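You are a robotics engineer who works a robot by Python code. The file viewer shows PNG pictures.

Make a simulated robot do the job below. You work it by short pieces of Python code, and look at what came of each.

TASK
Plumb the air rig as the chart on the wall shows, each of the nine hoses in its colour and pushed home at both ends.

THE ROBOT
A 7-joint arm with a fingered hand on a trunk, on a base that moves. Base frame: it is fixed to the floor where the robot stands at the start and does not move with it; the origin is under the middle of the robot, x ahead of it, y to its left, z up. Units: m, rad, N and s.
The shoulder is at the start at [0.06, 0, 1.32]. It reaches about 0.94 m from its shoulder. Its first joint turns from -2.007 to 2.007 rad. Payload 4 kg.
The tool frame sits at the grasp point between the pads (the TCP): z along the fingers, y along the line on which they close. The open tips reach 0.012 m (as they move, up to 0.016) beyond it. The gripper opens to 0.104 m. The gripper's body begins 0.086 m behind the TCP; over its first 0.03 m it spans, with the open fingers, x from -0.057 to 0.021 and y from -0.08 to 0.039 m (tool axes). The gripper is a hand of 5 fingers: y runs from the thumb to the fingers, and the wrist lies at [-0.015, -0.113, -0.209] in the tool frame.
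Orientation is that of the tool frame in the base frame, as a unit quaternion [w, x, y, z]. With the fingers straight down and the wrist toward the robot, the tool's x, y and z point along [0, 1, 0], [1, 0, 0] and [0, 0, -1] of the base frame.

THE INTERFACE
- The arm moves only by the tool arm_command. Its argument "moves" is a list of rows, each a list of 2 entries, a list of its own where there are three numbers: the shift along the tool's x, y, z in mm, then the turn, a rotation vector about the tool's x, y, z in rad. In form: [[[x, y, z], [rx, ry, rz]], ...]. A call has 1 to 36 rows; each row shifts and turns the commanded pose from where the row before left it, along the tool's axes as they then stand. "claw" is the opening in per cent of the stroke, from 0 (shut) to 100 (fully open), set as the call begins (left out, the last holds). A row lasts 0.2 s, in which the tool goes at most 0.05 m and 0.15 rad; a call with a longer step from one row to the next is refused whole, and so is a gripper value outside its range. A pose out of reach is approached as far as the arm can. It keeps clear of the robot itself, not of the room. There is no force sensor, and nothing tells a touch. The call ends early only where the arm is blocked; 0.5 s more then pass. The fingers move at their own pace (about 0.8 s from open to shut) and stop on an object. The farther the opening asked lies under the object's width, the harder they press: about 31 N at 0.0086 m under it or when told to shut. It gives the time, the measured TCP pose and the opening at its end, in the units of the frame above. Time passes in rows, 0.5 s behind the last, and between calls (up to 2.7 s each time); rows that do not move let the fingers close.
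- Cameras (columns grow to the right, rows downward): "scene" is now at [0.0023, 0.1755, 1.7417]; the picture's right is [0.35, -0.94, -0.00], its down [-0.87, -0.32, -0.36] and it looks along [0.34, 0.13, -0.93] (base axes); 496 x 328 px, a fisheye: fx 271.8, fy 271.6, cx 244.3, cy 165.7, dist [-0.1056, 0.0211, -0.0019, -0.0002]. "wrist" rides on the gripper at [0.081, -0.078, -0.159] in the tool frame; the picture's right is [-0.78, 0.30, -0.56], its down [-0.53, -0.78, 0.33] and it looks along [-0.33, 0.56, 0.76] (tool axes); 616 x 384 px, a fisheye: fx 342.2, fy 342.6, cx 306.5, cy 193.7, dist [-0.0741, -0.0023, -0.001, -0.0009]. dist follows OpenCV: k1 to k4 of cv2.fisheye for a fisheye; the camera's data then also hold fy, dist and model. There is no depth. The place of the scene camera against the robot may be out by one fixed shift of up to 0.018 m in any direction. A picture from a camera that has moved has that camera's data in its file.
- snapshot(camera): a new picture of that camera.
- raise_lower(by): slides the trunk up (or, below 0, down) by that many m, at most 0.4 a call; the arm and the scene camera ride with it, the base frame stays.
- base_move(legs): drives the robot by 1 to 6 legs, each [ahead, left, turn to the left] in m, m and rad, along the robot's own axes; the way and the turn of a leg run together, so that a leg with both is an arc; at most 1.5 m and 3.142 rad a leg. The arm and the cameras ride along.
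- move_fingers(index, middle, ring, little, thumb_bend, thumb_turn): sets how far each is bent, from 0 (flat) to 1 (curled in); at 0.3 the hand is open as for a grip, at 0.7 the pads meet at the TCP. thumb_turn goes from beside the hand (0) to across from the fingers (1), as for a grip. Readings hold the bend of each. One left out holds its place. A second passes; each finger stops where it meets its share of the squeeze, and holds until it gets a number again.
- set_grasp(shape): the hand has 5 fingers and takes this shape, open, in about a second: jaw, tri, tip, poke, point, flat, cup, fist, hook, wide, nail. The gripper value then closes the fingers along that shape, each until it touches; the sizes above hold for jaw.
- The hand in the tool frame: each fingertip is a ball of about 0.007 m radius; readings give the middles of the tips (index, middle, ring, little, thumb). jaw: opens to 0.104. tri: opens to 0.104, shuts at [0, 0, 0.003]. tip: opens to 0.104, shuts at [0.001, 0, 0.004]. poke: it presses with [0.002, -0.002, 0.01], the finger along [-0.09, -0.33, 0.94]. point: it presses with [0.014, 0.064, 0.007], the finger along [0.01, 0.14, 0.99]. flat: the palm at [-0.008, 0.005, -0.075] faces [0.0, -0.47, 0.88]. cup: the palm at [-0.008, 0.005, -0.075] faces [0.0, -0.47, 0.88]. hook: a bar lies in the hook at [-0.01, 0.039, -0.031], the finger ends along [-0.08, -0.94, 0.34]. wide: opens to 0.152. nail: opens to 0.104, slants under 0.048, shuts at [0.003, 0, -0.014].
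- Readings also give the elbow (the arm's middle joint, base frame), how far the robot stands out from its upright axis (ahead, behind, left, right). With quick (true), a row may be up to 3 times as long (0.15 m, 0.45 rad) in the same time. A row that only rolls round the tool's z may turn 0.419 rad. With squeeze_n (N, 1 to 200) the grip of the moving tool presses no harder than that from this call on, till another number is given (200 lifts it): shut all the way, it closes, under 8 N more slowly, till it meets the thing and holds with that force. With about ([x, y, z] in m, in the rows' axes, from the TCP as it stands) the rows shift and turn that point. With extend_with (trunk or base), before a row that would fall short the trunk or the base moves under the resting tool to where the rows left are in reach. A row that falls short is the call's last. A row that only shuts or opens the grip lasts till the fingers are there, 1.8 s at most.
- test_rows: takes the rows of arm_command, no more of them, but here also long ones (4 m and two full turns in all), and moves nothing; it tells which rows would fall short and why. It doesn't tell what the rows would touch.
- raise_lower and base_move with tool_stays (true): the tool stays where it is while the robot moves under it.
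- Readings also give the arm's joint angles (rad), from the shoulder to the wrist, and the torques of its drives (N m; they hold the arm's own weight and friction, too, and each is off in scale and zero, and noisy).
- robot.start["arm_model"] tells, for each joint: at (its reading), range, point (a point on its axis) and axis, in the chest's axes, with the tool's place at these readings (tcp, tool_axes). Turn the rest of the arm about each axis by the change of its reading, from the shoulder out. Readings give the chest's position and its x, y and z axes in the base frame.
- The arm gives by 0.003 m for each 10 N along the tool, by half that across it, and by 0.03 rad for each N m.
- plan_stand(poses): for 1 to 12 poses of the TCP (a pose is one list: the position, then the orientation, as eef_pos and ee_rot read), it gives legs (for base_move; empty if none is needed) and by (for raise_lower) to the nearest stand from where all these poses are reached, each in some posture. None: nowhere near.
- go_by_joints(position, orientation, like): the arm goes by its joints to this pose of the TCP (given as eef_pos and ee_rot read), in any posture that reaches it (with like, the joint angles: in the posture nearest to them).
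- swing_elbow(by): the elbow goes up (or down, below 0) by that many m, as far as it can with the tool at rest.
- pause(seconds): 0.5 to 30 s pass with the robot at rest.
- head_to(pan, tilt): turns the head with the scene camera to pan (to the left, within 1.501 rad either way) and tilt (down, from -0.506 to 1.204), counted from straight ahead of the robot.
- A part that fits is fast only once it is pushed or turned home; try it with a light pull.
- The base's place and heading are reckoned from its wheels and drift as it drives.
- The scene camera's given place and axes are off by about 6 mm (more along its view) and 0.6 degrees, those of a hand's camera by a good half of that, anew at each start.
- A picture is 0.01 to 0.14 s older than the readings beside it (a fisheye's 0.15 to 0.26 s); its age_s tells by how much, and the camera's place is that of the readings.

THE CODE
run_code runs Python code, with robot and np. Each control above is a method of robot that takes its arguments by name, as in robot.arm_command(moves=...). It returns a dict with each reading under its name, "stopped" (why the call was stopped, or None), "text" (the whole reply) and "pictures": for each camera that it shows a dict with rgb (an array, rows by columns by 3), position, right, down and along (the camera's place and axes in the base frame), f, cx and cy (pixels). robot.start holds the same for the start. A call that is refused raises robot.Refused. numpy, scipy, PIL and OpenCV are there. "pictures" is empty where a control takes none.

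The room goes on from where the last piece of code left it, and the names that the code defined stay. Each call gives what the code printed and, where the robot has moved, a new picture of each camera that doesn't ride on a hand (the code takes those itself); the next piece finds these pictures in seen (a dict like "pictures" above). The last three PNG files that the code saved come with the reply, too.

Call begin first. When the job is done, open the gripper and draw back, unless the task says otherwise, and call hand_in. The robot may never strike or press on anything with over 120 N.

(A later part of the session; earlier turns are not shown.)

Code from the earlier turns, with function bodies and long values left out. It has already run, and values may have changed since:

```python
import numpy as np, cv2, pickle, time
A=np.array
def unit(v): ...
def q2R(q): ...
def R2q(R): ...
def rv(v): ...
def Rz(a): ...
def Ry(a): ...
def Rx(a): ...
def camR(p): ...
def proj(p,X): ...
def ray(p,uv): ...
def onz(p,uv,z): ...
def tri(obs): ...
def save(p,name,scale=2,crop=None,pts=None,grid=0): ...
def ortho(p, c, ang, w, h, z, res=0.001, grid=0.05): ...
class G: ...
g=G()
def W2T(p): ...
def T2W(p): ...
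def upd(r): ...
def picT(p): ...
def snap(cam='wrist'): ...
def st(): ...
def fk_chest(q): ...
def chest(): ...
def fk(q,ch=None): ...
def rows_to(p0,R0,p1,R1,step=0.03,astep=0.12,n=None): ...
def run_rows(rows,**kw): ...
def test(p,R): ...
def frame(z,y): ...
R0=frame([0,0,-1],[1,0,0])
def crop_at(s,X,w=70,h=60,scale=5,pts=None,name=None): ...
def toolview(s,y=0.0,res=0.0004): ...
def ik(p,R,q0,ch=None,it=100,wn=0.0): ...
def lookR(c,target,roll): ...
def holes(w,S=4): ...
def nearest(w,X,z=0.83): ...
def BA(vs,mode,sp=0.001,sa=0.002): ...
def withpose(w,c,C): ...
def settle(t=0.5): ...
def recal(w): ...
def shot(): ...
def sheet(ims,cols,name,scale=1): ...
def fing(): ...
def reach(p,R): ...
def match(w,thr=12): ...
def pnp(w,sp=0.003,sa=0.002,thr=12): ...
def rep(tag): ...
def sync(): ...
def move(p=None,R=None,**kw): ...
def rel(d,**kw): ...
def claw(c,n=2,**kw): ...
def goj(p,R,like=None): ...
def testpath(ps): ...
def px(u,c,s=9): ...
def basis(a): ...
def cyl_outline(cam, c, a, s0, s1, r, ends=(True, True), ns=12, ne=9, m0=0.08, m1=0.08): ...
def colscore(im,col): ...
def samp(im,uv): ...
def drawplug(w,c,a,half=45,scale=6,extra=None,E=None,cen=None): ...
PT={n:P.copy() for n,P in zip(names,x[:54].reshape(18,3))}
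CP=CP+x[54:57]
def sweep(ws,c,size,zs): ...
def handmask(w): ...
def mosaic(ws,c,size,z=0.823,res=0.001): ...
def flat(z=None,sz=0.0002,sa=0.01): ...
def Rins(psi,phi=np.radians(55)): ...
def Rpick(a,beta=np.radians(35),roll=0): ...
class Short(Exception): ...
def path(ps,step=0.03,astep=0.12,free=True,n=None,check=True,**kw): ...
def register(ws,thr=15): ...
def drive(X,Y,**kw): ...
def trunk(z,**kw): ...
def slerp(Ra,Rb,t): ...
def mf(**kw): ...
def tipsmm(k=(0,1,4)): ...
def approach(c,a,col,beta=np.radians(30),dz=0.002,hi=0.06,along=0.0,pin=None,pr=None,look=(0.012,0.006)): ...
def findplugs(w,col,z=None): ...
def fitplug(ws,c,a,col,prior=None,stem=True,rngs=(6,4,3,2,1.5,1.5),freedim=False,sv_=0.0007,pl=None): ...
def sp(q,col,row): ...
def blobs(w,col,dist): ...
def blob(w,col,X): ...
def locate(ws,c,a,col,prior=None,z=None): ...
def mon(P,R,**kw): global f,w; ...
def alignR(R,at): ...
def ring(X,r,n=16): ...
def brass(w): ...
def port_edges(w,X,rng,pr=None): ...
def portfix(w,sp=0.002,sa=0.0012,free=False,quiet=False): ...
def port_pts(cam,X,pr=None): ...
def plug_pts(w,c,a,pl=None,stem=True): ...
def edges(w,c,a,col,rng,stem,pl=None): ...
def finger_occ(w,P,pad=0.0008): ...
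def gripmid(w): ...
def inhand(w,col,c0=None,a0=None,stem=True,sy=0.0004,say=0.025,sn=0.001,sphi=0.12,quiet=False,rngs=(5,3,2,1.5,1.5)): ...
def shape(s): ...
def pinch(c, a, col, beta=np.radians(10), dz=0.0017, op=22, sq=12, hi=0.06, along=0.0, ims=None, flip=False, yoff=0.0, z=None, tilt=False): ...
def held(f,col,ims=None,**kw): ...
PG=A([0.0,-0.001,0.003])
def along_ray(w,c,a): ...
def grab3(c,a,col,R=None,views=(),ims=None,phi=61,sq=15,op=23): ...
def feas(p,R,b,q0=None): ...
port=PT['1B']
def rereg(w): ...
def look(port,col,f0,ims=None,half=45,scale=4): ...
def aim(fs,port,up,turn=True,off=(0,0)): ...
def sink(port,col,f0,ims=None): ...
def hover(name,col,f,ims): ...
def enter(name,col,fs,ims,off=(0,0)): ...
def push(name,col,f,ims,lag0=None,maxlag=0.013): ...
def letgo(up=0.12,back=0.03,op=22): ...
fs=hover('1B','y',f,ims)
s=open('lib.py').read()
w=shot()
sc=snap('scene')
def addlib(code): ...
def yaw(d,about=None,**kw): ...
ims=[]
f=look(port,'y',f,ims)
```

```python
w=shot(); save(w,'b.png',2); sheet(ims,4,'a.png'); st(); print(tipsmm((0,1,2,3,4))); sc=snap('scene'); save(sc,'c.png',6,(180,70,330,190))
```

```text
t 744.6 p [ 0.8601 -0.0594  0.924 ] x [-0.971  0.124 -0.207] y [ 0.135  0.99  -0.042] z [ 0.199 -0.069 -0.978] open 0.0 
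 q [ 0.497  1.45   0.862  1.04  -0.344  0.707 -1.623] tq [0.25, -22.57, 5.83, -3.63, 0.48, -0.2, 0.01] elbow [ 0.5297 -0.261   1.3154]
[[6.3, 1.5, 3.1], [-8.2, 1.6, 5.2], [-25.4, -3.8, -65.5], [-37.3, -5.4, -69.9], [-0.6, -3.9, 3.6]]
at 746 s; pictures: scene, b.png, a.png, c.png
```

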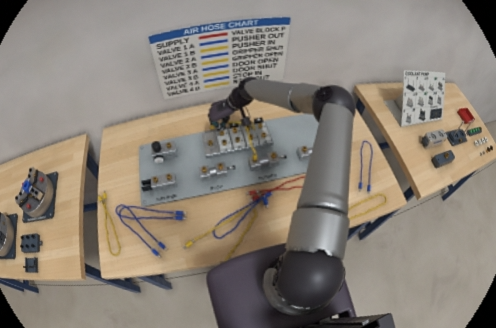

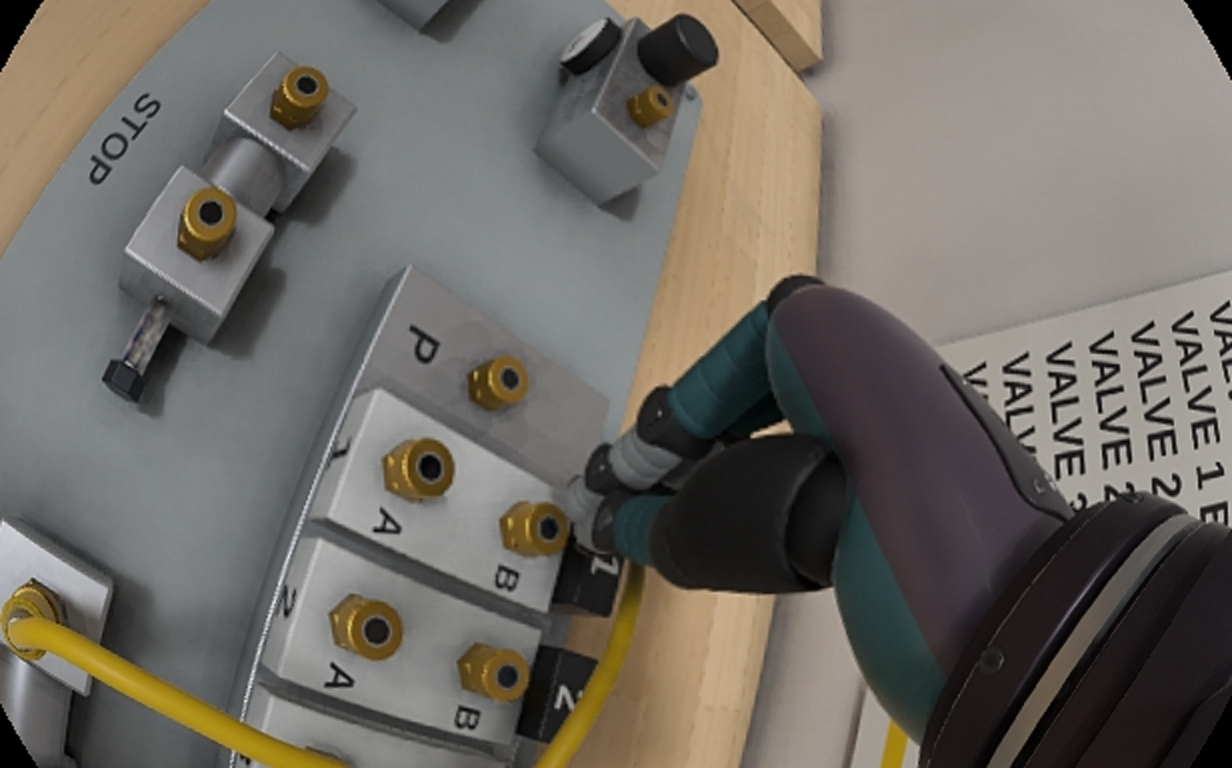

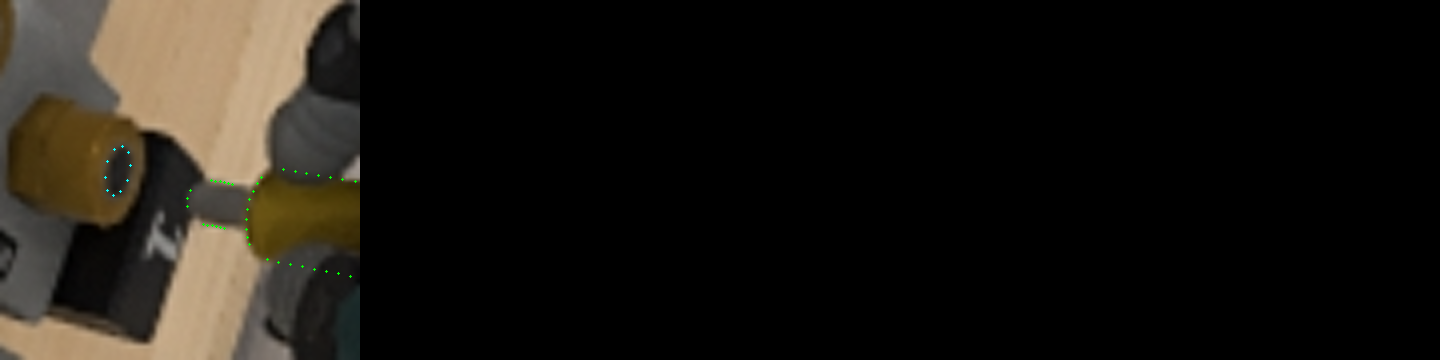

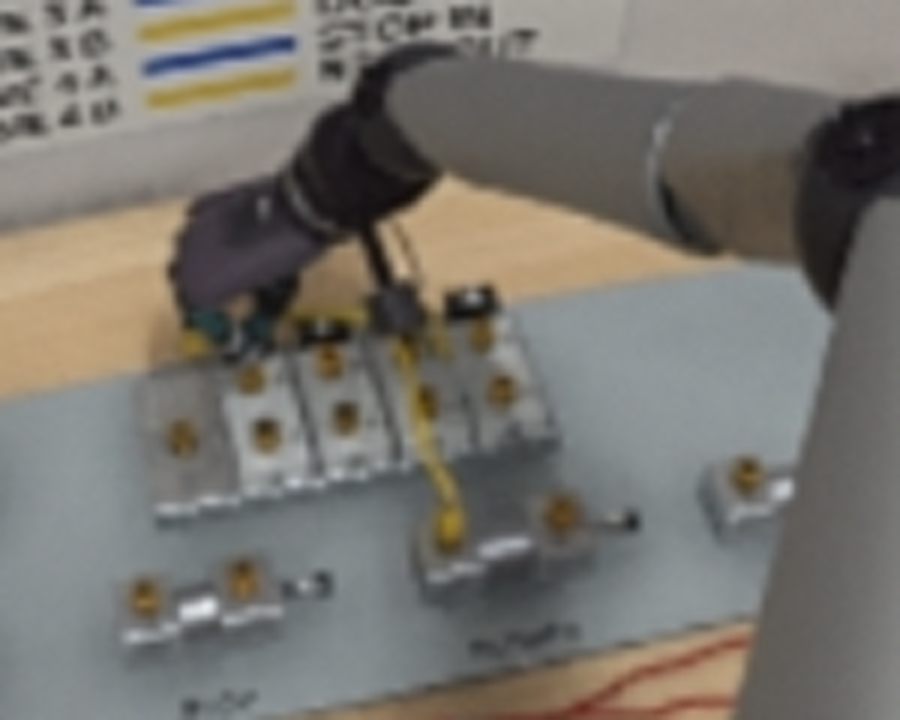

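```python
sync(); rel([0,0,0.10]); shape('tip'); claw(22)
print(R0, g.last['robot x, y, heading'], {k:v for k,v in g.last.items() if 'stands' in k or 'out' in k})
for p,R in [([0.88,-0.03,1.0],Rins(-0.8,0.35)),([0.88,-0.03,1.0],Rins(-0.4,0.35)),([0.88,-0.03,1.0],Rins(-1.2,0.2))]:
    print(testpath([(A(p),R)]))
move([0.90,-0.03,1.0],Rins(-0.6,0.3)); w1=shot(); save(w1,'a.png',2)
sc=snap('scene'); save(sc,'c.png',6,(180,70,330,190))
```

```text
[[-0.  1.  0.]
 [ 1.  0.  0.]
 [ 0.  0. -1.]] [0.1918, 0.0023, 0.567] {"joints allow a turn about the tool's z of": [1.745, -1.222], 'stands out': [0.746, 0.276, 0.276, 0.276]}
(True, 'every row is in reach')
(True, 'every row is in reach')
(True, 'every row is in reach')
at 754 s; pictures: scene, a.png, c.png
```

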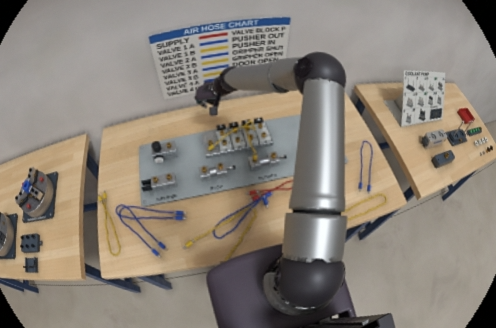

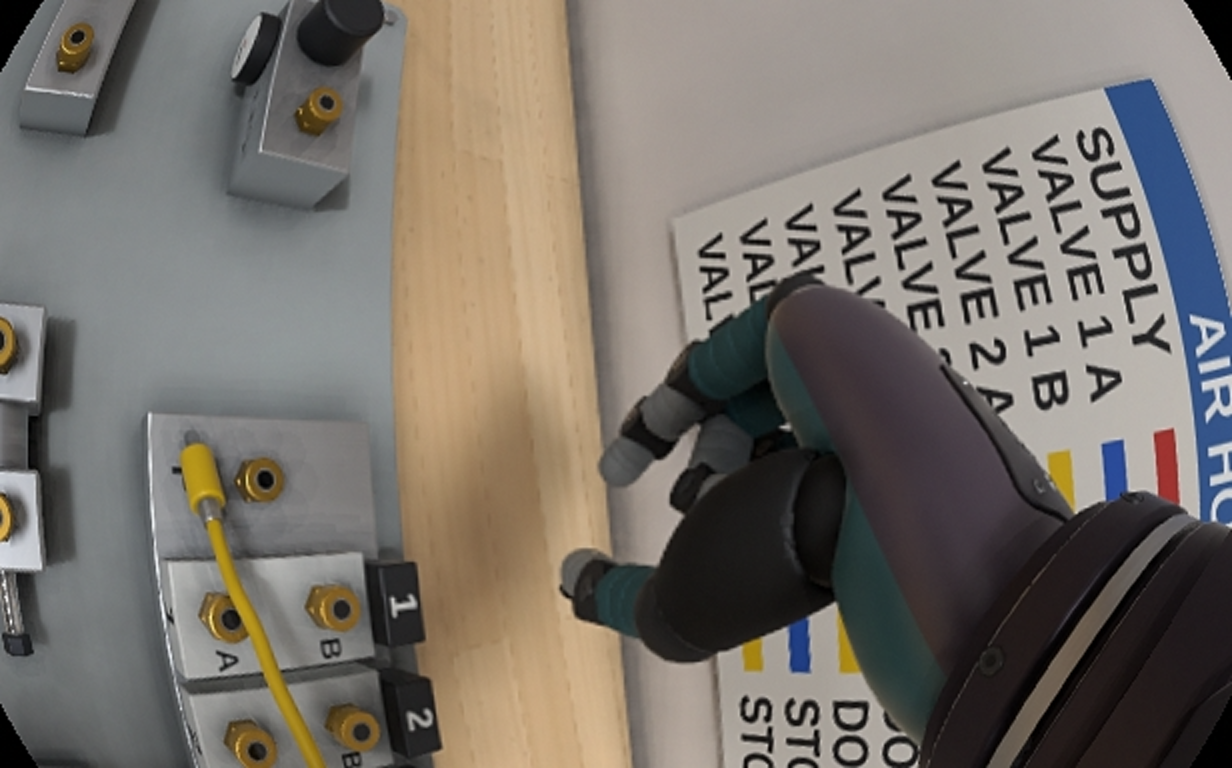

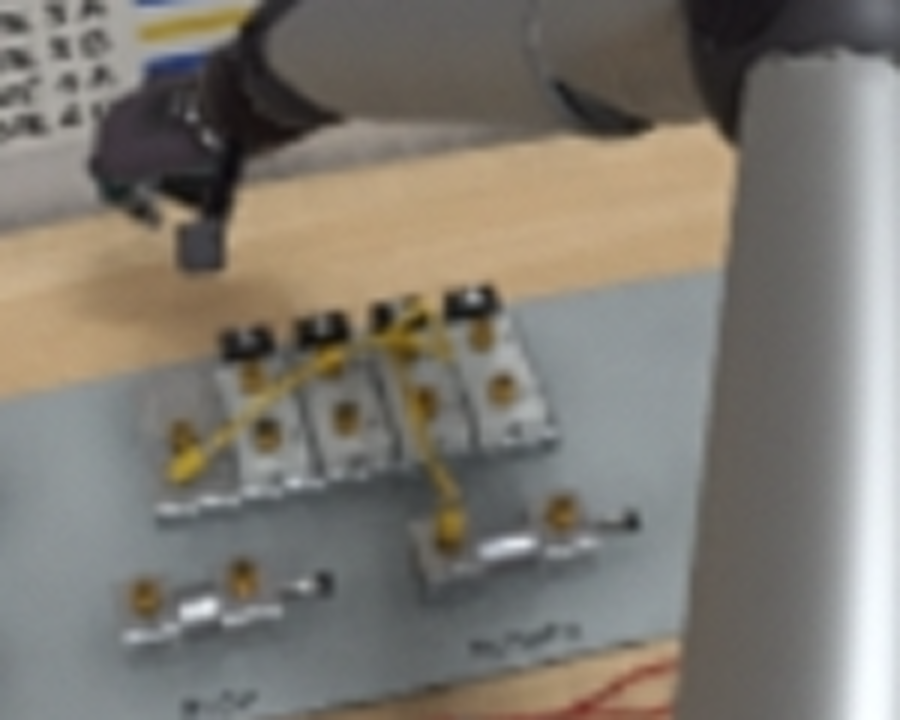

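```python
move([0.83,0.0,0.96],Rins(-0.7,0.45)); w2=shot()
move([0.83,0.0,0.96],Rins(0.2,0.3)); w3=shot()
move([0.83,0.0,0.96],Rins(-1.4,0.45)); w4=shot()
sheet([w1,w2,w3,w4],2,'a.png',1.5)
vs=[portfix(w) for w in (w1,w2,w3,w4)]
c0=onz(w1,[101,238],0.88); print(c0)
ff=locate(vs,c0,unit([-0.5,0.8,-0.3]),'y'); print(ff['c'],ff['a'],ff['n'],ff['rms'],ff['D']*1000)
sheet([drawplug(w,ff['c']+d,ff['a'],50,4) for w,d in zip(vs,ff['D'])],4,'b.png')
```

```text
portfix 44 63 [-0.7 -0.2  4.6  0.   0.2  0.6 -0.3  0.1] sd [0.2 0.2 1. ]
portfix 70 72 [ 0.5  0.6 -0.7 -0.2  0.   1.  -0.1 -0. ] sd [0.2 0.1 0.3]
portfix 76 82 [-1.7 -0.1  1.   0.  -0.   1.1 -0.1  0. ] sd [0.1 0.1 0.3]
portfix 68 75 [ 0.6  0.2 -1.5 -0.  -0.   1.2 -0.1 -0. ] sd [0.1 0.2 0.3]
[ 0.8133 -0.0093  0.88  ]
[ 0.8145 -0.0101  0.8698] [-0.0238  0.7832 -0.6213] 212 0.17680164125406372 [[ 0.7093  0.2391  1.0424]
 [ 0.1023 -0.1413 -0.6235]
 [-0.3803  0.4421 -0.0631]
 [-0.43   -0.5403 -0.3556]]
at 763 s; pictures: scene, a.png, b.png
```

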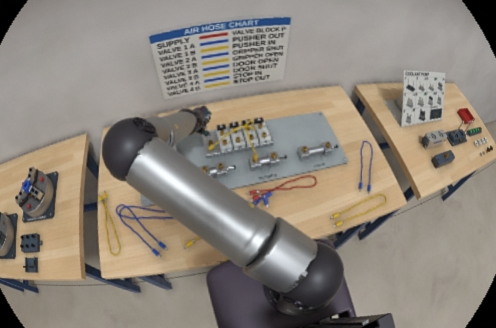

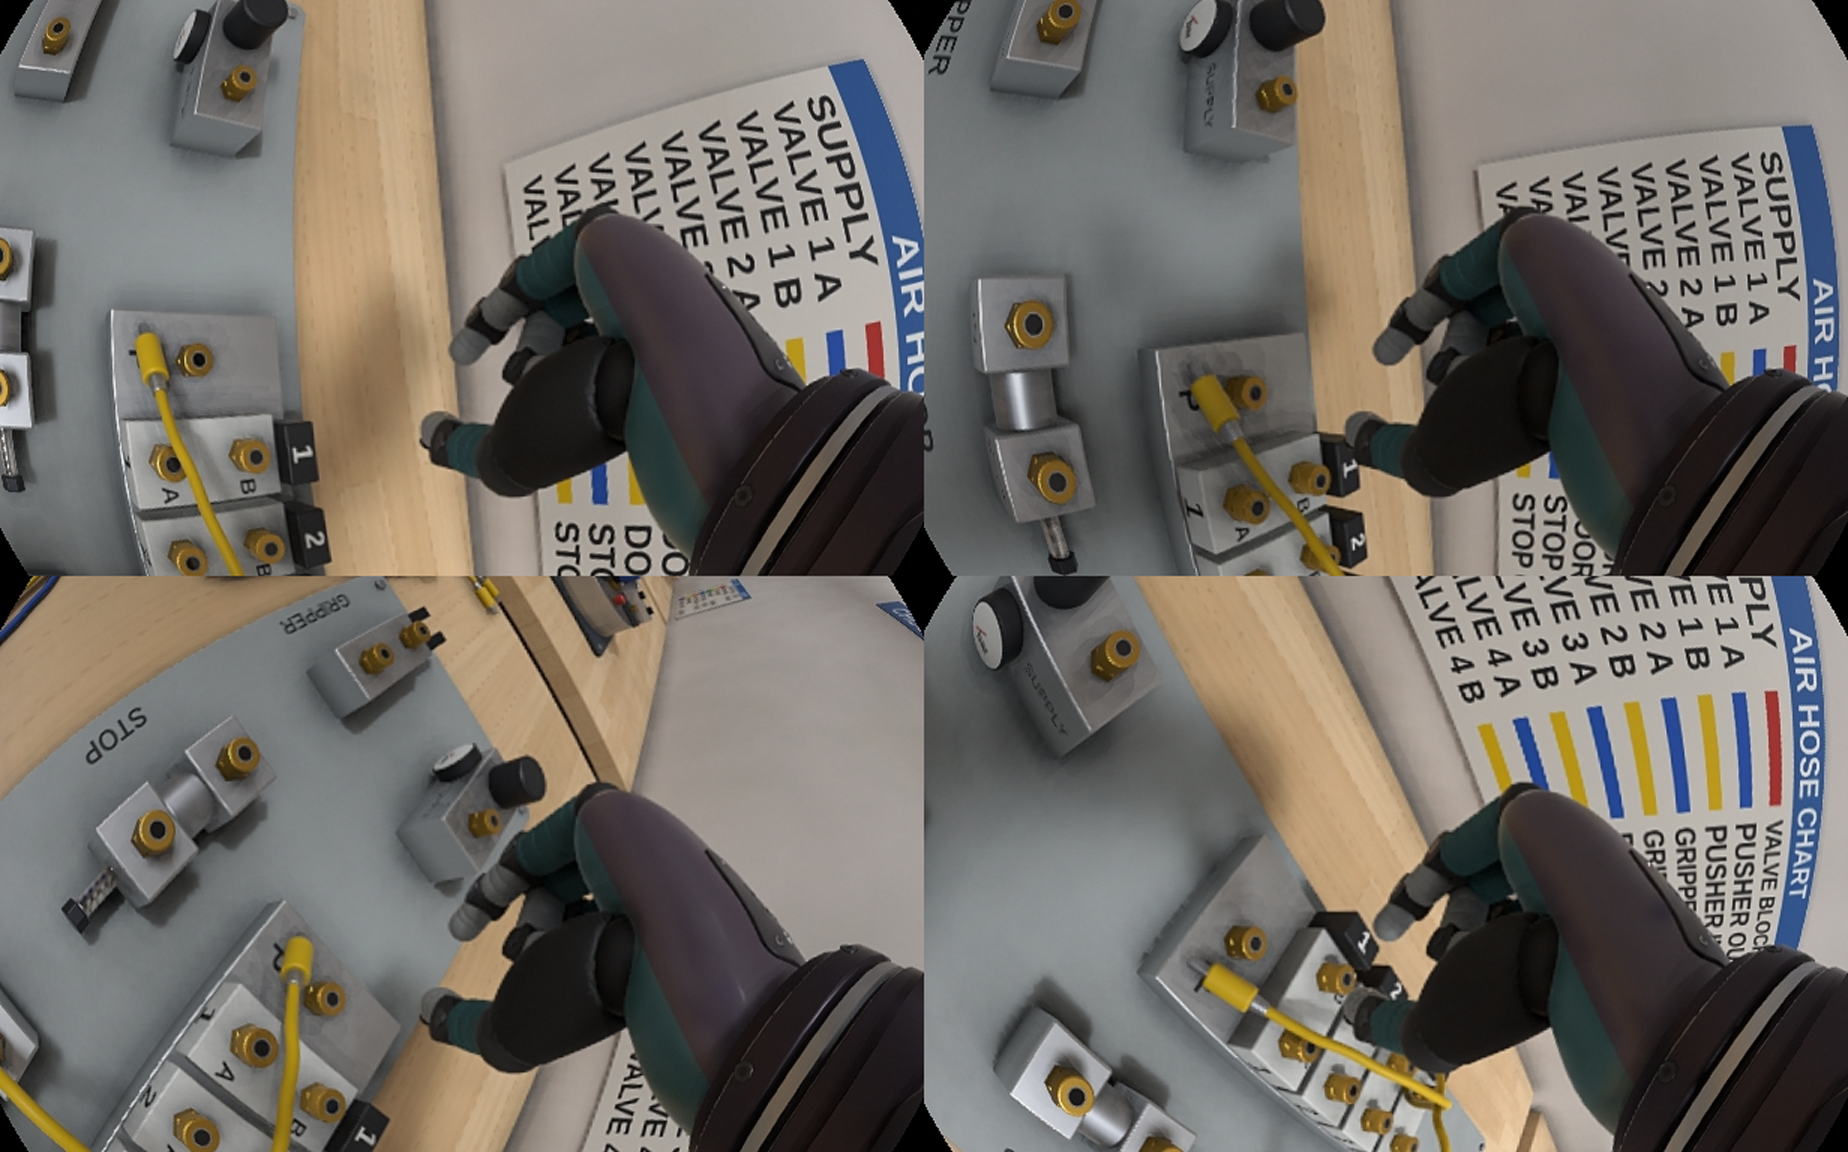

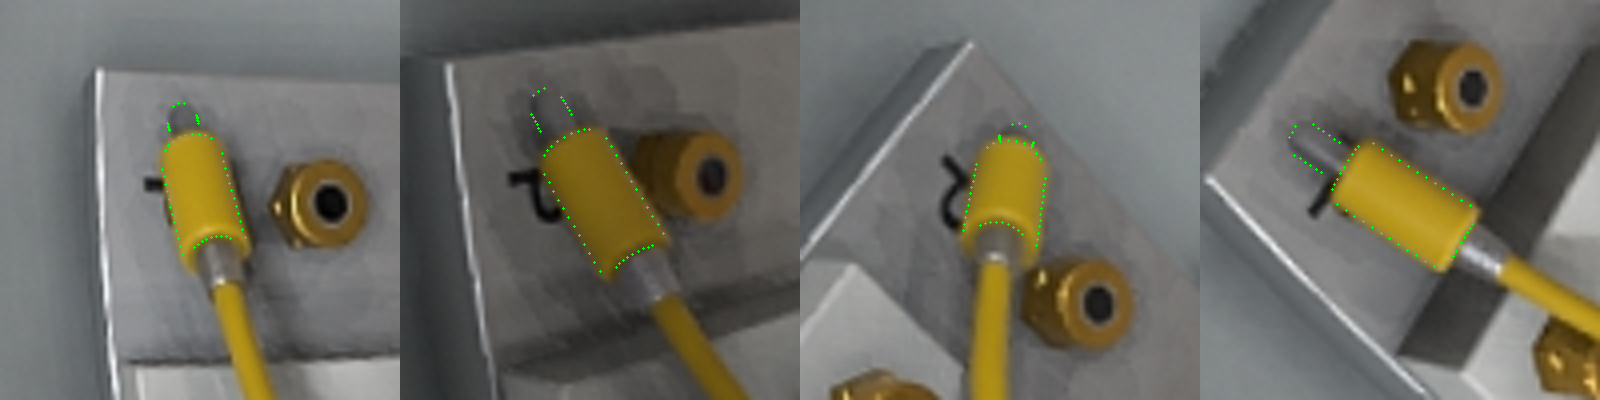

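```python
def hue(w):
    im=cv2.GaussianBlur(w['rgb'].astype(np.float32),(0,0),0.7); r,g_,b=im[...,0],im[...,1],im[...,2]
    return (r-g_)/(r-b+1e-3),(r-b)/(r+b+15)
out=[]
for w in (w1,w2,w3,w4):
    h,s_=hue(w); v=cv2.applyColorMap(np.clip((h-0.1)/0.4*255,0,255).astype(np.uint8),cv2.COLORMAP_JET)[...,::-1].copy(); v[s_<0.42]=0; out.append(v)
    py=proj(w,A([ff['c']+ff['a']*t for t in (-0.008,0,0.008,-0.03)])); pb=proj(w,A([PT[n]-[0,0,0.006]+0.008*unit((w['position']-PT[n])*[1,1,0]) for n in ('P','1B','SI','SO','SUP')]))
    print(samp(h,py[None]).round(2),samp(s_,py[None]).round(2),samp(h,pb[None]).round(2),samp(s_,pb[None]).round(2))
sheet(out,2,'a.png',1.2)
```

```text
[[0.23 0.21 0.2  0.21]] [[0.49 0.7  0.7  0.71]] [[0.34 0.36 0.35 0.32 0.33]] [[0.38 0.42 0.4  0.4  0.52]]
[[0.26 0.25 0.24 0.26]] [[0.61 0.63 0.63 0.66]] [[0.33 0.35 0.29 0.37 0.34]] [[0.52 0.56 0.38 0.42 0.54]]
[[0.27 0.2  0.21 0.22]] [[0.24 0.69 0.69 0.68]] [[0.34 0.34 0.34 0.37 0.35]] [[0.52 0.52 0.48 0.39 0.54]]
[[0.22 0.22 0.22 0.22]] [[0.63 0.65 0.65 0.65]] [[0.31 0.35 0.35 0.34 0.35]] [[0.56 0.56 0.41 0.49 0.53]]
at 763 s; pictures: a.png
```

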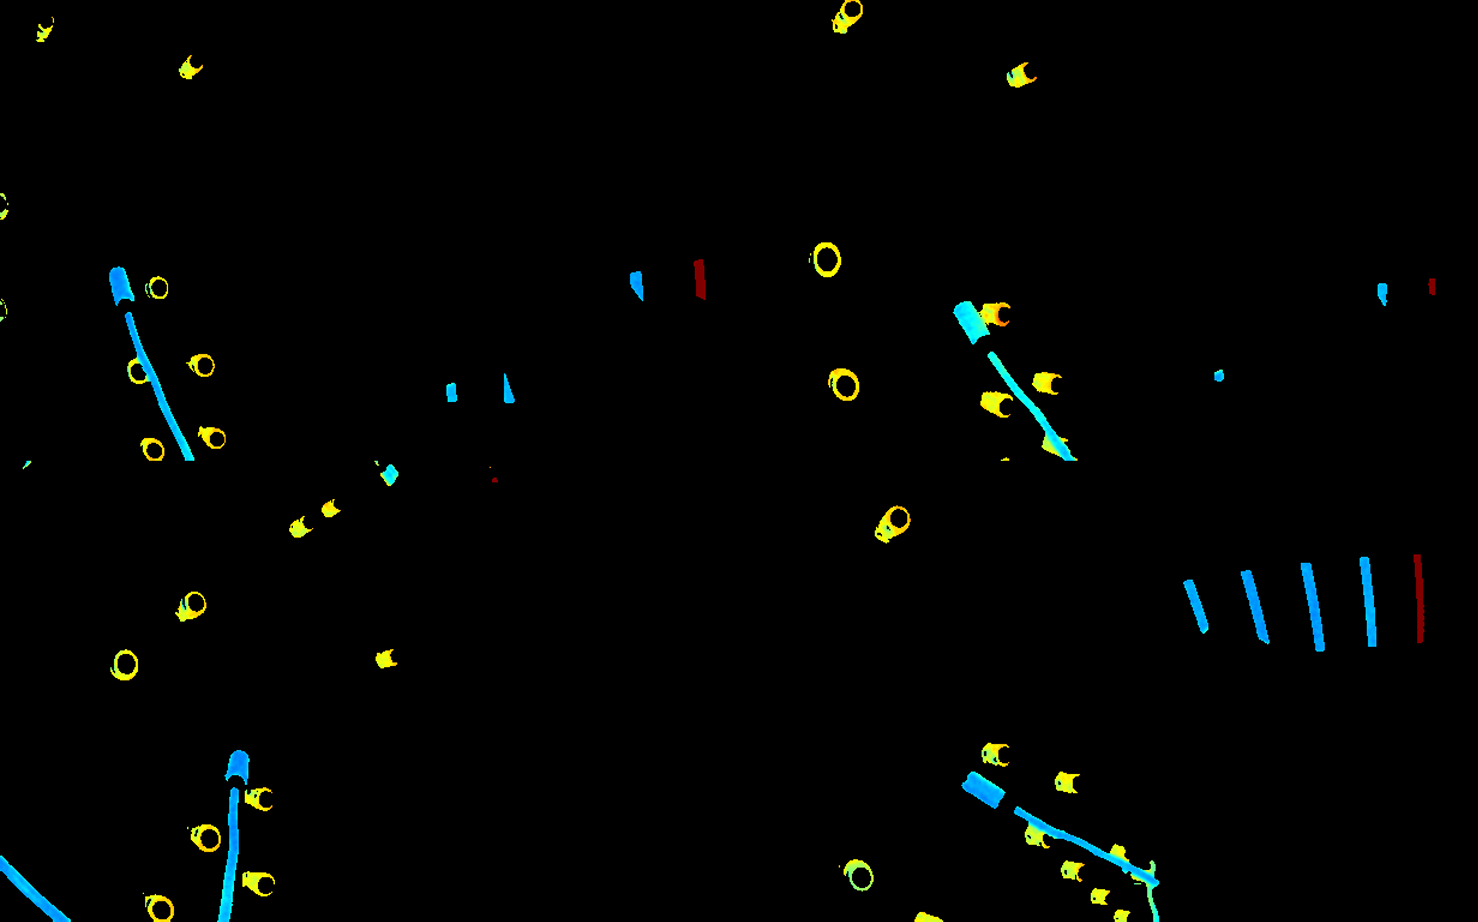

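```python
addlib('''
def colscore(im,col):
    im=im.astype(np.float32); r,g_,b=im[...,0],im[...,1],im[...,2]; s=r+g_+b+30
    if col=='r': return np.clip(((r-g_)/s-0.10)/0.12,0,1)*np.clip(((r-g_)/(np.abs(r-b)+5)-0.5)/0.15,0,1)
    if col=='b': return np.clip(((b-r)/s-0.03)/0.2,0,1)*np.clip(((b-g_)/s-0.03)/0.08,0,1)
    m=cv2.GaussianBlur(im,(0,0),0.7); h=(m[...,0]-m[...,1])/(m[...,0]-m[...,2]+1e-3)
    return np.clip(((g_-b)/s-0.15)/0.1,0,1)*np.clip((0.315-h)/0.03,0,1)
def brass(w):
    if 'br' not in w:
        im=w['rgb'].astype(np.float32); r,g_,b=im[...,0],im[...,1],im[...,2]; w['br']=np.clip(((r-b)/(r+b+15)-0.3)/0.25,0,1); w['f32']=im
        m=cv2.GaussianBlur(im,(0,0),0.7); h=(m[...,0]-m[...,1])/(m[...,0]-m[...,2]+1e-3); sat=(m[...,0]-m[...,2])/(m[...,0]+m[...,2]+15)
        hs=((sat>0.45)&((h<0.275)|(h>0.6)))|(sat<-0.3); hs=ndi.binary_opening(hs,np.ones((3,3)))
        w['hm']=ndi.binary_dilation(hs,iterations=4)|(HM>0)
    return w['br']
def port_edges(w,X,rng,pr=None):
    br=brass(w); P,T=port_pts(w['position'],X,pr); uv=proj(w,P); t=proj(w,P+T*1e-4)-uv; t/=np.linalg.norm(t,axis=1)[:,None]+1e-12
    n=np.stack([t[:,1],-t[:,0]],1); n*=np.sign(((uv-proj(w,X-[0,0,0.005]))*n).sum(1))[:,None]
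    s=np.arange(-rng-2,rng+2.01,0.25); S=uv[:,None]+n[:,None]*s[None,:,None]; cs=samp(br,S); im=samp(w['f32'],S); off=np.zeros(len(P)); wt=np.zeros(len(P)); hm=w['hm']
    for i in range(len(P)):
        if not(4<uv[i,0]<612 and 4<uv[i,1]<380) or np.hypot(uv[i,0]-306,uv[i,1]-194)>315 or hm[int(uv[i,1]),int(uv[i,0])]: continue
        gr=cs[i,:-12]-cs[i,12:]; j=(gr*np.exp(-0.5*(s[6:-6]/(rng+0.5))**2)).argmax()
        if gr[j]<0.5: continue
        if rng>2.6: off[i]=s[6+j]; wt[i]=1; continue
        lo=max(j-2,0); hi=min(j+14,len(s)-1); ci=im[i,lo]; co=im[i,hi]; dd=ci-co; dd=dd-dd.mean()*0.85
        f=np.clip(((im[i,lo:hi+1]-co)@dd)/((ci-co)@dd+1e-6),0,1); off[i]=s[lo]+0.25*(f.sum()-0.5); wt[i]=1
    return uv+n*off[:,None],n,wt
def look(port,col,f0,ims=None,half=45,scale=4):
    w=portfix(shot(),quiet=True); f=inhand(w,col,f0['ct'],f0['at'],quiet=True); tip=f['c']+f['a']*(PL['h']+PL['lt']); e=tip-port
    d=unit((port-w['position'])*[1,1,0]); l=np.cross([0,0,1],d); f['e']=e; f['d']=d; f['l']=l; f['w']=w; f['lag']=g.cp-w['tp']; f['t']=g.last['t']; g.f=f
    print('%.0f tip d %.1f l %.1f up %.1f | tilt %.0f %.0f | c'%(f['t'],e@d*1000,e@l*1000,e[2]*1000,np.degrees(f['a']@d),np.degrees(f['a']@l)),(f['ct']*1000).round(1),'phi %.1f ay %.2f'%(f['phi'],f['at'][1]),'fit',f['n'],'%.2f'%f['rms'],w['nfix'],'| lag',(f['lag']*1000).round(1))
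    if ims is not None: ims.append(drawplug(w,f['c'],f['a'],half,scale,extra=ring(port,0.004,10),cen=port+[0,0,0.012]))
    if f['n']<14 or f['phi']<24: 
        if ims is not None: sheet(ims,5,'a.png')
        save(w,'b.png',2); raise Short('plug fit lost')
    return f
def inspose(name,f,psi,up):
    R=alignR(Rins(psi,np.radians(f['phi'])),f['at']); return PT[name]+[0,0,up]-R@f['tipt'],R
DOFF=[0.0]
def insert(name,col,f,ims,offs=(0,0.0016,-0.0016,0.0032,-0.0032),first=True):
    port=PT[name]
    if first: f=look(port,col,f,ims); aim([f],port,0.005,off=(DOFF[0],0))
    for o in offs:
        o=o+DOFF[0]; f=look(port,col,f)
        for k in range(3):
            e=f['e']-o*f['d']
            if f['e'][2]<0.0028 and abs(e@f['l'])<0.0009 and abs(e@f['d'])<0.0013: break
            aim([f],port,0.0014,turn=abs(f['a'][2])<0.997,off=(o,0)); f=look(port,col,f)
        e=f['e']-o*f['d']; lag0=f['lag']; ims.append(drawplug(f['w'],f['c'],f['a'],45,4,extra=ring(port,0.004,10),cen=port+[0,0,0.012]))
        p1=g.cp-e*[0.7,0.7,0]; path([(p1-[0,0,e[2]*0.5],None),(p1-[0,0,e[2]+0.003],None)],free=False,step=0.0025,check=False)
        f2=sink(port,col,f,ims); f2['lag0']=lag0; f2['phi']=f['phi']; f2['pre']=f
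        if f2['gap']<0.0108:
            print('ENTERED at offset',o,'in-hand shift along view %.1f'%(1000*(f2['ct']-f['ct'])@(f['w']['tR'].T@f['d']))); return f2
        rel([0,0,0.008],free=False)
    sheet(ims,5,'a.png'); raise Short('no entry')
''')
c,a=ff['c'],ff['a']
Rg=rv(a*np.radians(40))@Rpick(a,np.radians(22)); print(Rg.round(2)); 
Rg2=rv(-a*np.radians(40))@Rpick(a,np.radians(22)); print(Rg2.round(2))
fk_=dict(phi=62,at=A([np.sin(1.08),0,np.cos(1.08)])); fk_['tipt']=PG+0.0253*fk_['at']
for R in (Rg,Rg2):
    if R[0,2]>0:
        RG=R; print('cam',c+R@CP,'wrist',c+R@A([-0.015,-0.113,-0.209]))
        for psi in (-0.9,-1.2,-1.4,-1.6):
            p,Ri=inspose('1B',fk_,psi,0.015); print(psi,p+Ri@CP,testpath([(c-R[:,2]*0.06,R),(c,R),(c+[0,0,0.06],R),(p+[0,0,0.02],Ri),(p-[0,0,0.035],Ri)]))
for w in (w2,w3,w4):
    for k in ('br','hm','csy'): w.pop(k,None)
    portfix(w)
```

```text
[[ 0.21  0.78 -0.59]
 [ 0.91 -0.38 -0.17]
 [-0.35 -0.5  -0.79]]
[[-0.27  0.75  0.6 ]
 [ 0.9   0.42 -0.13]
 [-0.35  0.5  -0.79]]
cam [0.6322 0.052  0.9284] wrist [ 0.608  -0.0442  0.9831]
-0.9 [0.684  0.0345 0.9352] (True, 'every row is in reach')
-1.2 [0.7204 0.0831 0.9352] (True, 'every row is in reach')
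-1.4 [0.752  0.1086 0.9352] (True, 'every row is in reach')
-1.6 [0.7881 0.1273 0.9352] (True, 'every row is in reach')
portfix 68 70 [ 0.5  0.6 -0.7 -0.2 -0.   0.9 -0.1 -0. ] sd [0.2 0.1 0.3]
portfix 76 82 [-1.7 -0.1  1.   0.  -0.   1.1 -0.1  0. ] sd [0.1 0.1 0.3]
portfix 61 64 [ 0.6  0.2 -1.5  0.   0.   0.9 -0.1 -0. ] sd [0.1 0.2 0.3]
at 763 s; pictures: scene
```

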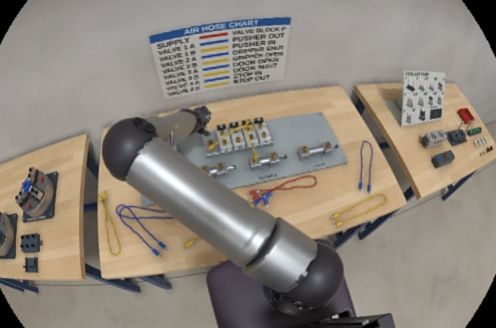

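```python
ims=[]; RG=rv(-a*np.radians(35))@Rpick(a,np.radians(22))
path([(c+[0,0,0.09],RG)])
f=grab3(c,a,'y',R=RG,views=vs[1:],ims=ims,sq=10,op=21)
try:
    assert 48<f['phi']<85
    p,Ri=inspose('1B',f,-1.4,0.016)
    path([(g.cp+[0,0,0.045],None),(p+[0,0,0.025],Ri),(p,Ri)],step=0.02,astep=0.14)
    f=insert('1B','y',f,ims)
finally:
    sheet(ims,5,'a.png'); save(g.f['w'],'b.png',1.5)
```

```text
plug [ 0.8142 -0.0099  0.8703] [-0.022  0.773 -0.634] 234 237 0.18 [[0.1, 0.1, 0.1], [0.4, 0.8, 0.9]]
pre [-0.2 -2.1  2.4] [-0.6 -0.8 -0.5] 45
in hand c [ 0.  -0.4  2.9] ay -0.037 phi 65.6 n -0.5 tip [23.1 -1.3 13.3] fit 41 41 0.13 open 0.0093
[[9.1, 10.8, 3.7], [-8.8, 11.5, 4.8], [0.0, -13.5, 2.7]]
780 tip d 0.4 l -0.5 up 16.8 | tilt -0 2 | c [-0.5 -0.5  3.6] phi 66.9 ay -0.00 fit 41 0.26 92 | lag [ 1.   0.2 -0.1]
784 tip d 0.2 l 0.4 up 2.4 | tilt -1 1 | c [-0.4 -0.9  4. ] phi 67.7 ay 0.01 fit 40 0.26 78 | lag [0.4 0.2 2.2]
gap 11.0 c [ 0.1 -2.   2.8] fit 23 0.33 tool z 25.3 lag [-0.9  1.1  0.5] tq -21.77 -0.71 [[8.3, 9.7, 3.8], [-7.8, 11.3, 3.7], [0.1, -12.2, 2.3]]
789 tip d 0.0 l -0.6 up 5.7 | tilt -1 1 | c [-0.1 -1.   4.6] phi 68.2 ay -0.00 fit 39 0.26 85 | lag [0.7 0.3 0.9]
792 tip d 3.1 l 0.2 up 2.9 | tilt -0 2 | c [-0.8 -1.1  5. ] phi 67.7 ay 0.02 fit 45 0.22 83 | lag [0.4 0.8 0. ]
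796 tip d 3.3 l 2.0 up 1.0 | tilt -1 5 | c [-1.2 -0.9  6.2] phi 69.3 ay 0.07 fit 40 0.20 78 | lag [-0.6  0.7  0.4]
801 tip d 1.2 l -0.3 up 1.3 | tilt 0 3 | c [-0.9 -1.6  6.4] phi 70.4 ay 0.11 fit 36 0.30 74 | lag [0.1 0.9 0.3]
gap 12.3 c [-0.5 -2.7  3.9] fit 20 0.47 tool z 26.0 lag [-1.2  1.5 -2.2] tq -19.02 0.16 [[8.7, 10.4, 3.4], [-8.5, 11.5, 3.3], [-0.5, -13.8, 2.4]]
804 tip d 0.6 l -0.2 up 4.9 | tilt -0 3 | c [-0.7 -1.3  6.5] phi 70.5 ay 0.11 fit 37 0.32 80 | lag [1.  0.4 0.2]
805 tip d -0.1 l -0.1 up 2.2 | tilt -0 3 | c [-1.2 -1.1  7.1] phi 70.6 ay 0.11 fit 38 0.26 79 | lag [ 0.6  1.  -0.4]
806 tip d -9.5 l 0.4 up 2.1 | tilt -18 4 | c [-0.7 -1.2  7. ] phi 87.4 ay 0.01 fit 33 0.24 77 | lag [ 0.7  1.3 -0.3]
808 tip d -5.0 l 1.7 up 1.0 | tilt -11 1 | c [-0.7 -1.3  6.8] phi 97.8 ay -0.04 fit 31 0.33 40 | lag [-1.2  2.   0.6]
gap 8.9 c [-0.6 -2.4  5.3] fit 0 9.00 tool z 21.5 lag [-1.4  1.5  0.5] tq -22.29 -1.08 [[8.0, 4.3, 3.4], [-9.1, 4.0, 4.4], [0.8, -3.2, 1.0]]
ENTERED at offset -0.0016 in-hand shift along view -1.9
at 810 s; pictures: scene, a.png, b.png
```

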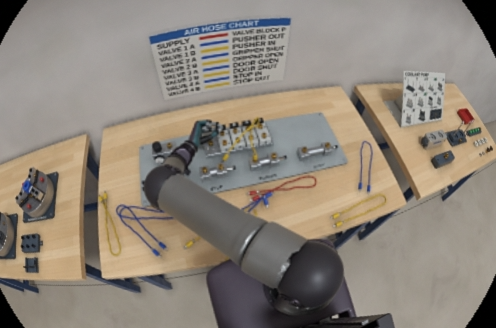

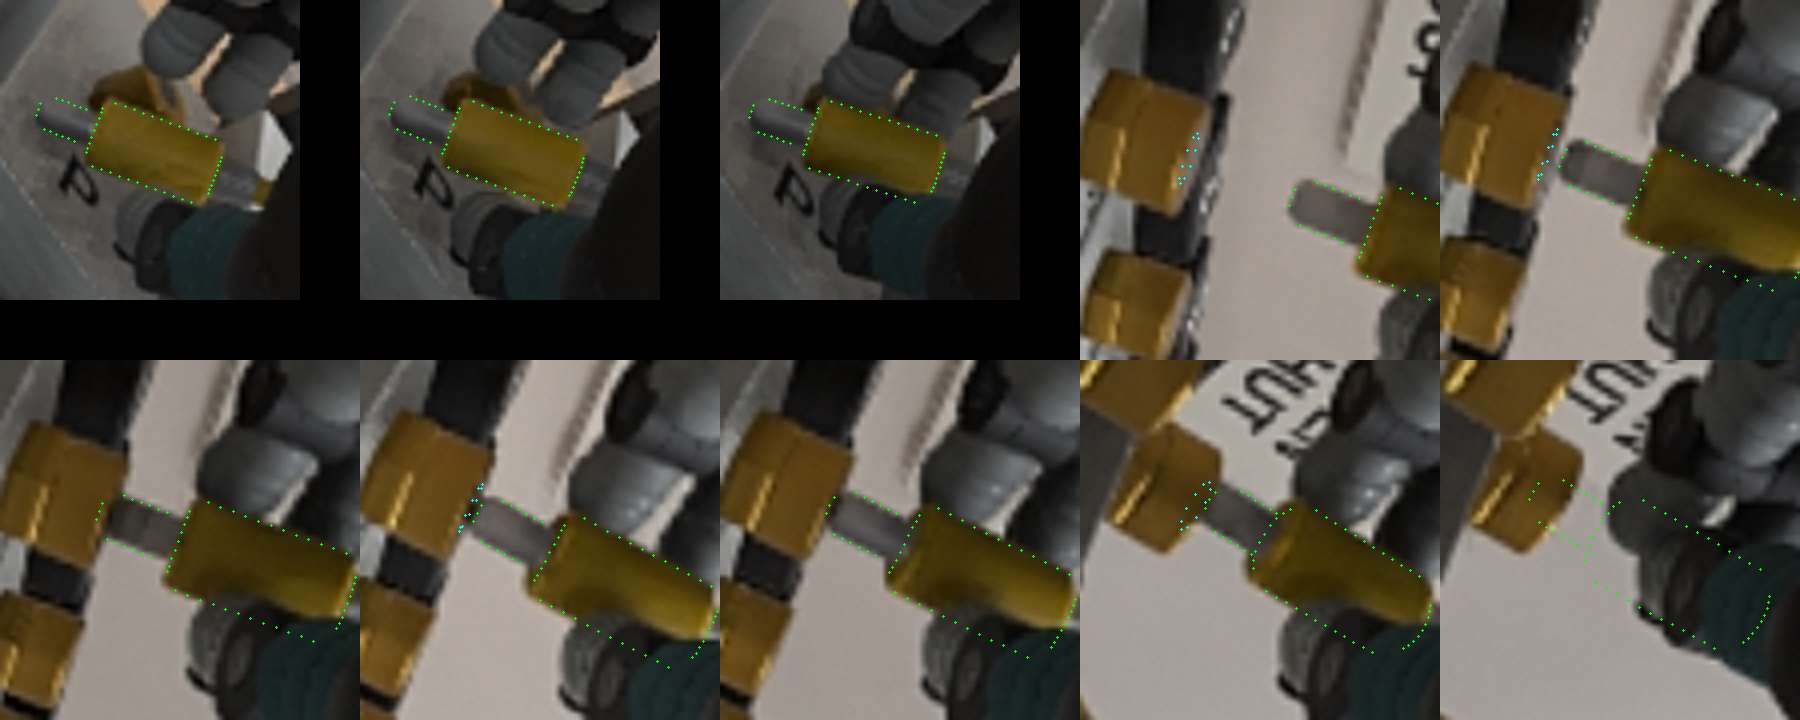

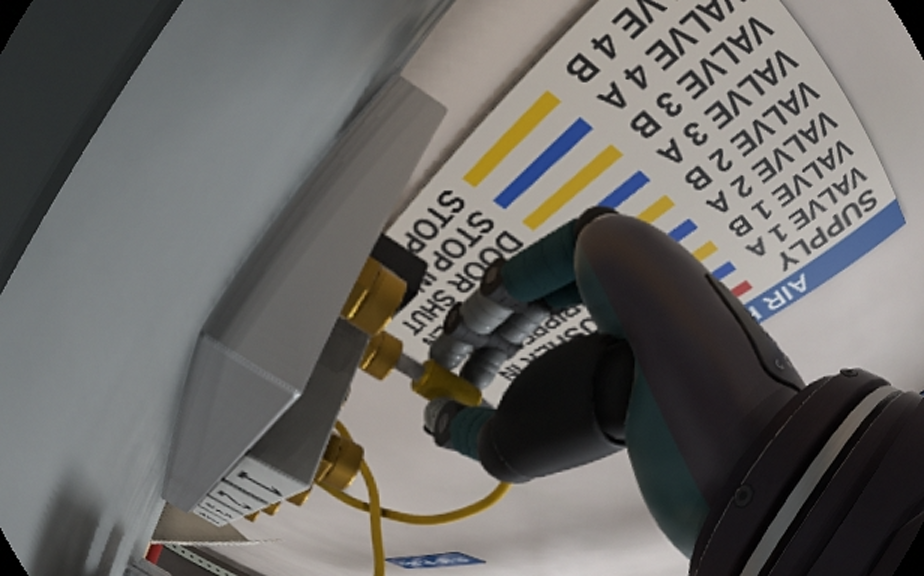

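```python
st(); print('cam',g.p+g.R@CP)
sync(); rel([0,0,0.09],step=0.015); shape('tip'); claw(22)
move([0.85,-0.05,0.99],Rins(-1.3,0.4)); w1=shot(); move([0.85,-0.07,0.99],Rins(-0.3,0.3)); w2=shot()
sheet([w1,w2],2,'a.png',1.5)
sc=snap('scene'); save(sc,'c.png',6,(180,70,330,190))
```

```text
t 809.9 p [ 0.8646 -0.0549  0.9136] x [-0.024  0.042 -0.999] y [ 0.989  0.146 -0.017] z [ 0.145 -0.988 -0.045] open 0.0 
 q [-0.702  1.773 -0.574  0.84   1.918 -1.065 -2.145] tq [0.24, -22.29, -4.45, -3.21, -0.55, -1.08, 0.07] elbow [0.4838 0.1217 1.2036]
cam [0.758  0.0985 0.8385]
move err [-3.4331  1.1288  1.8   ] [-0.0037 -0.0001 -0.0001]
at 822 s; pictures: scene, a.png, c.png
```

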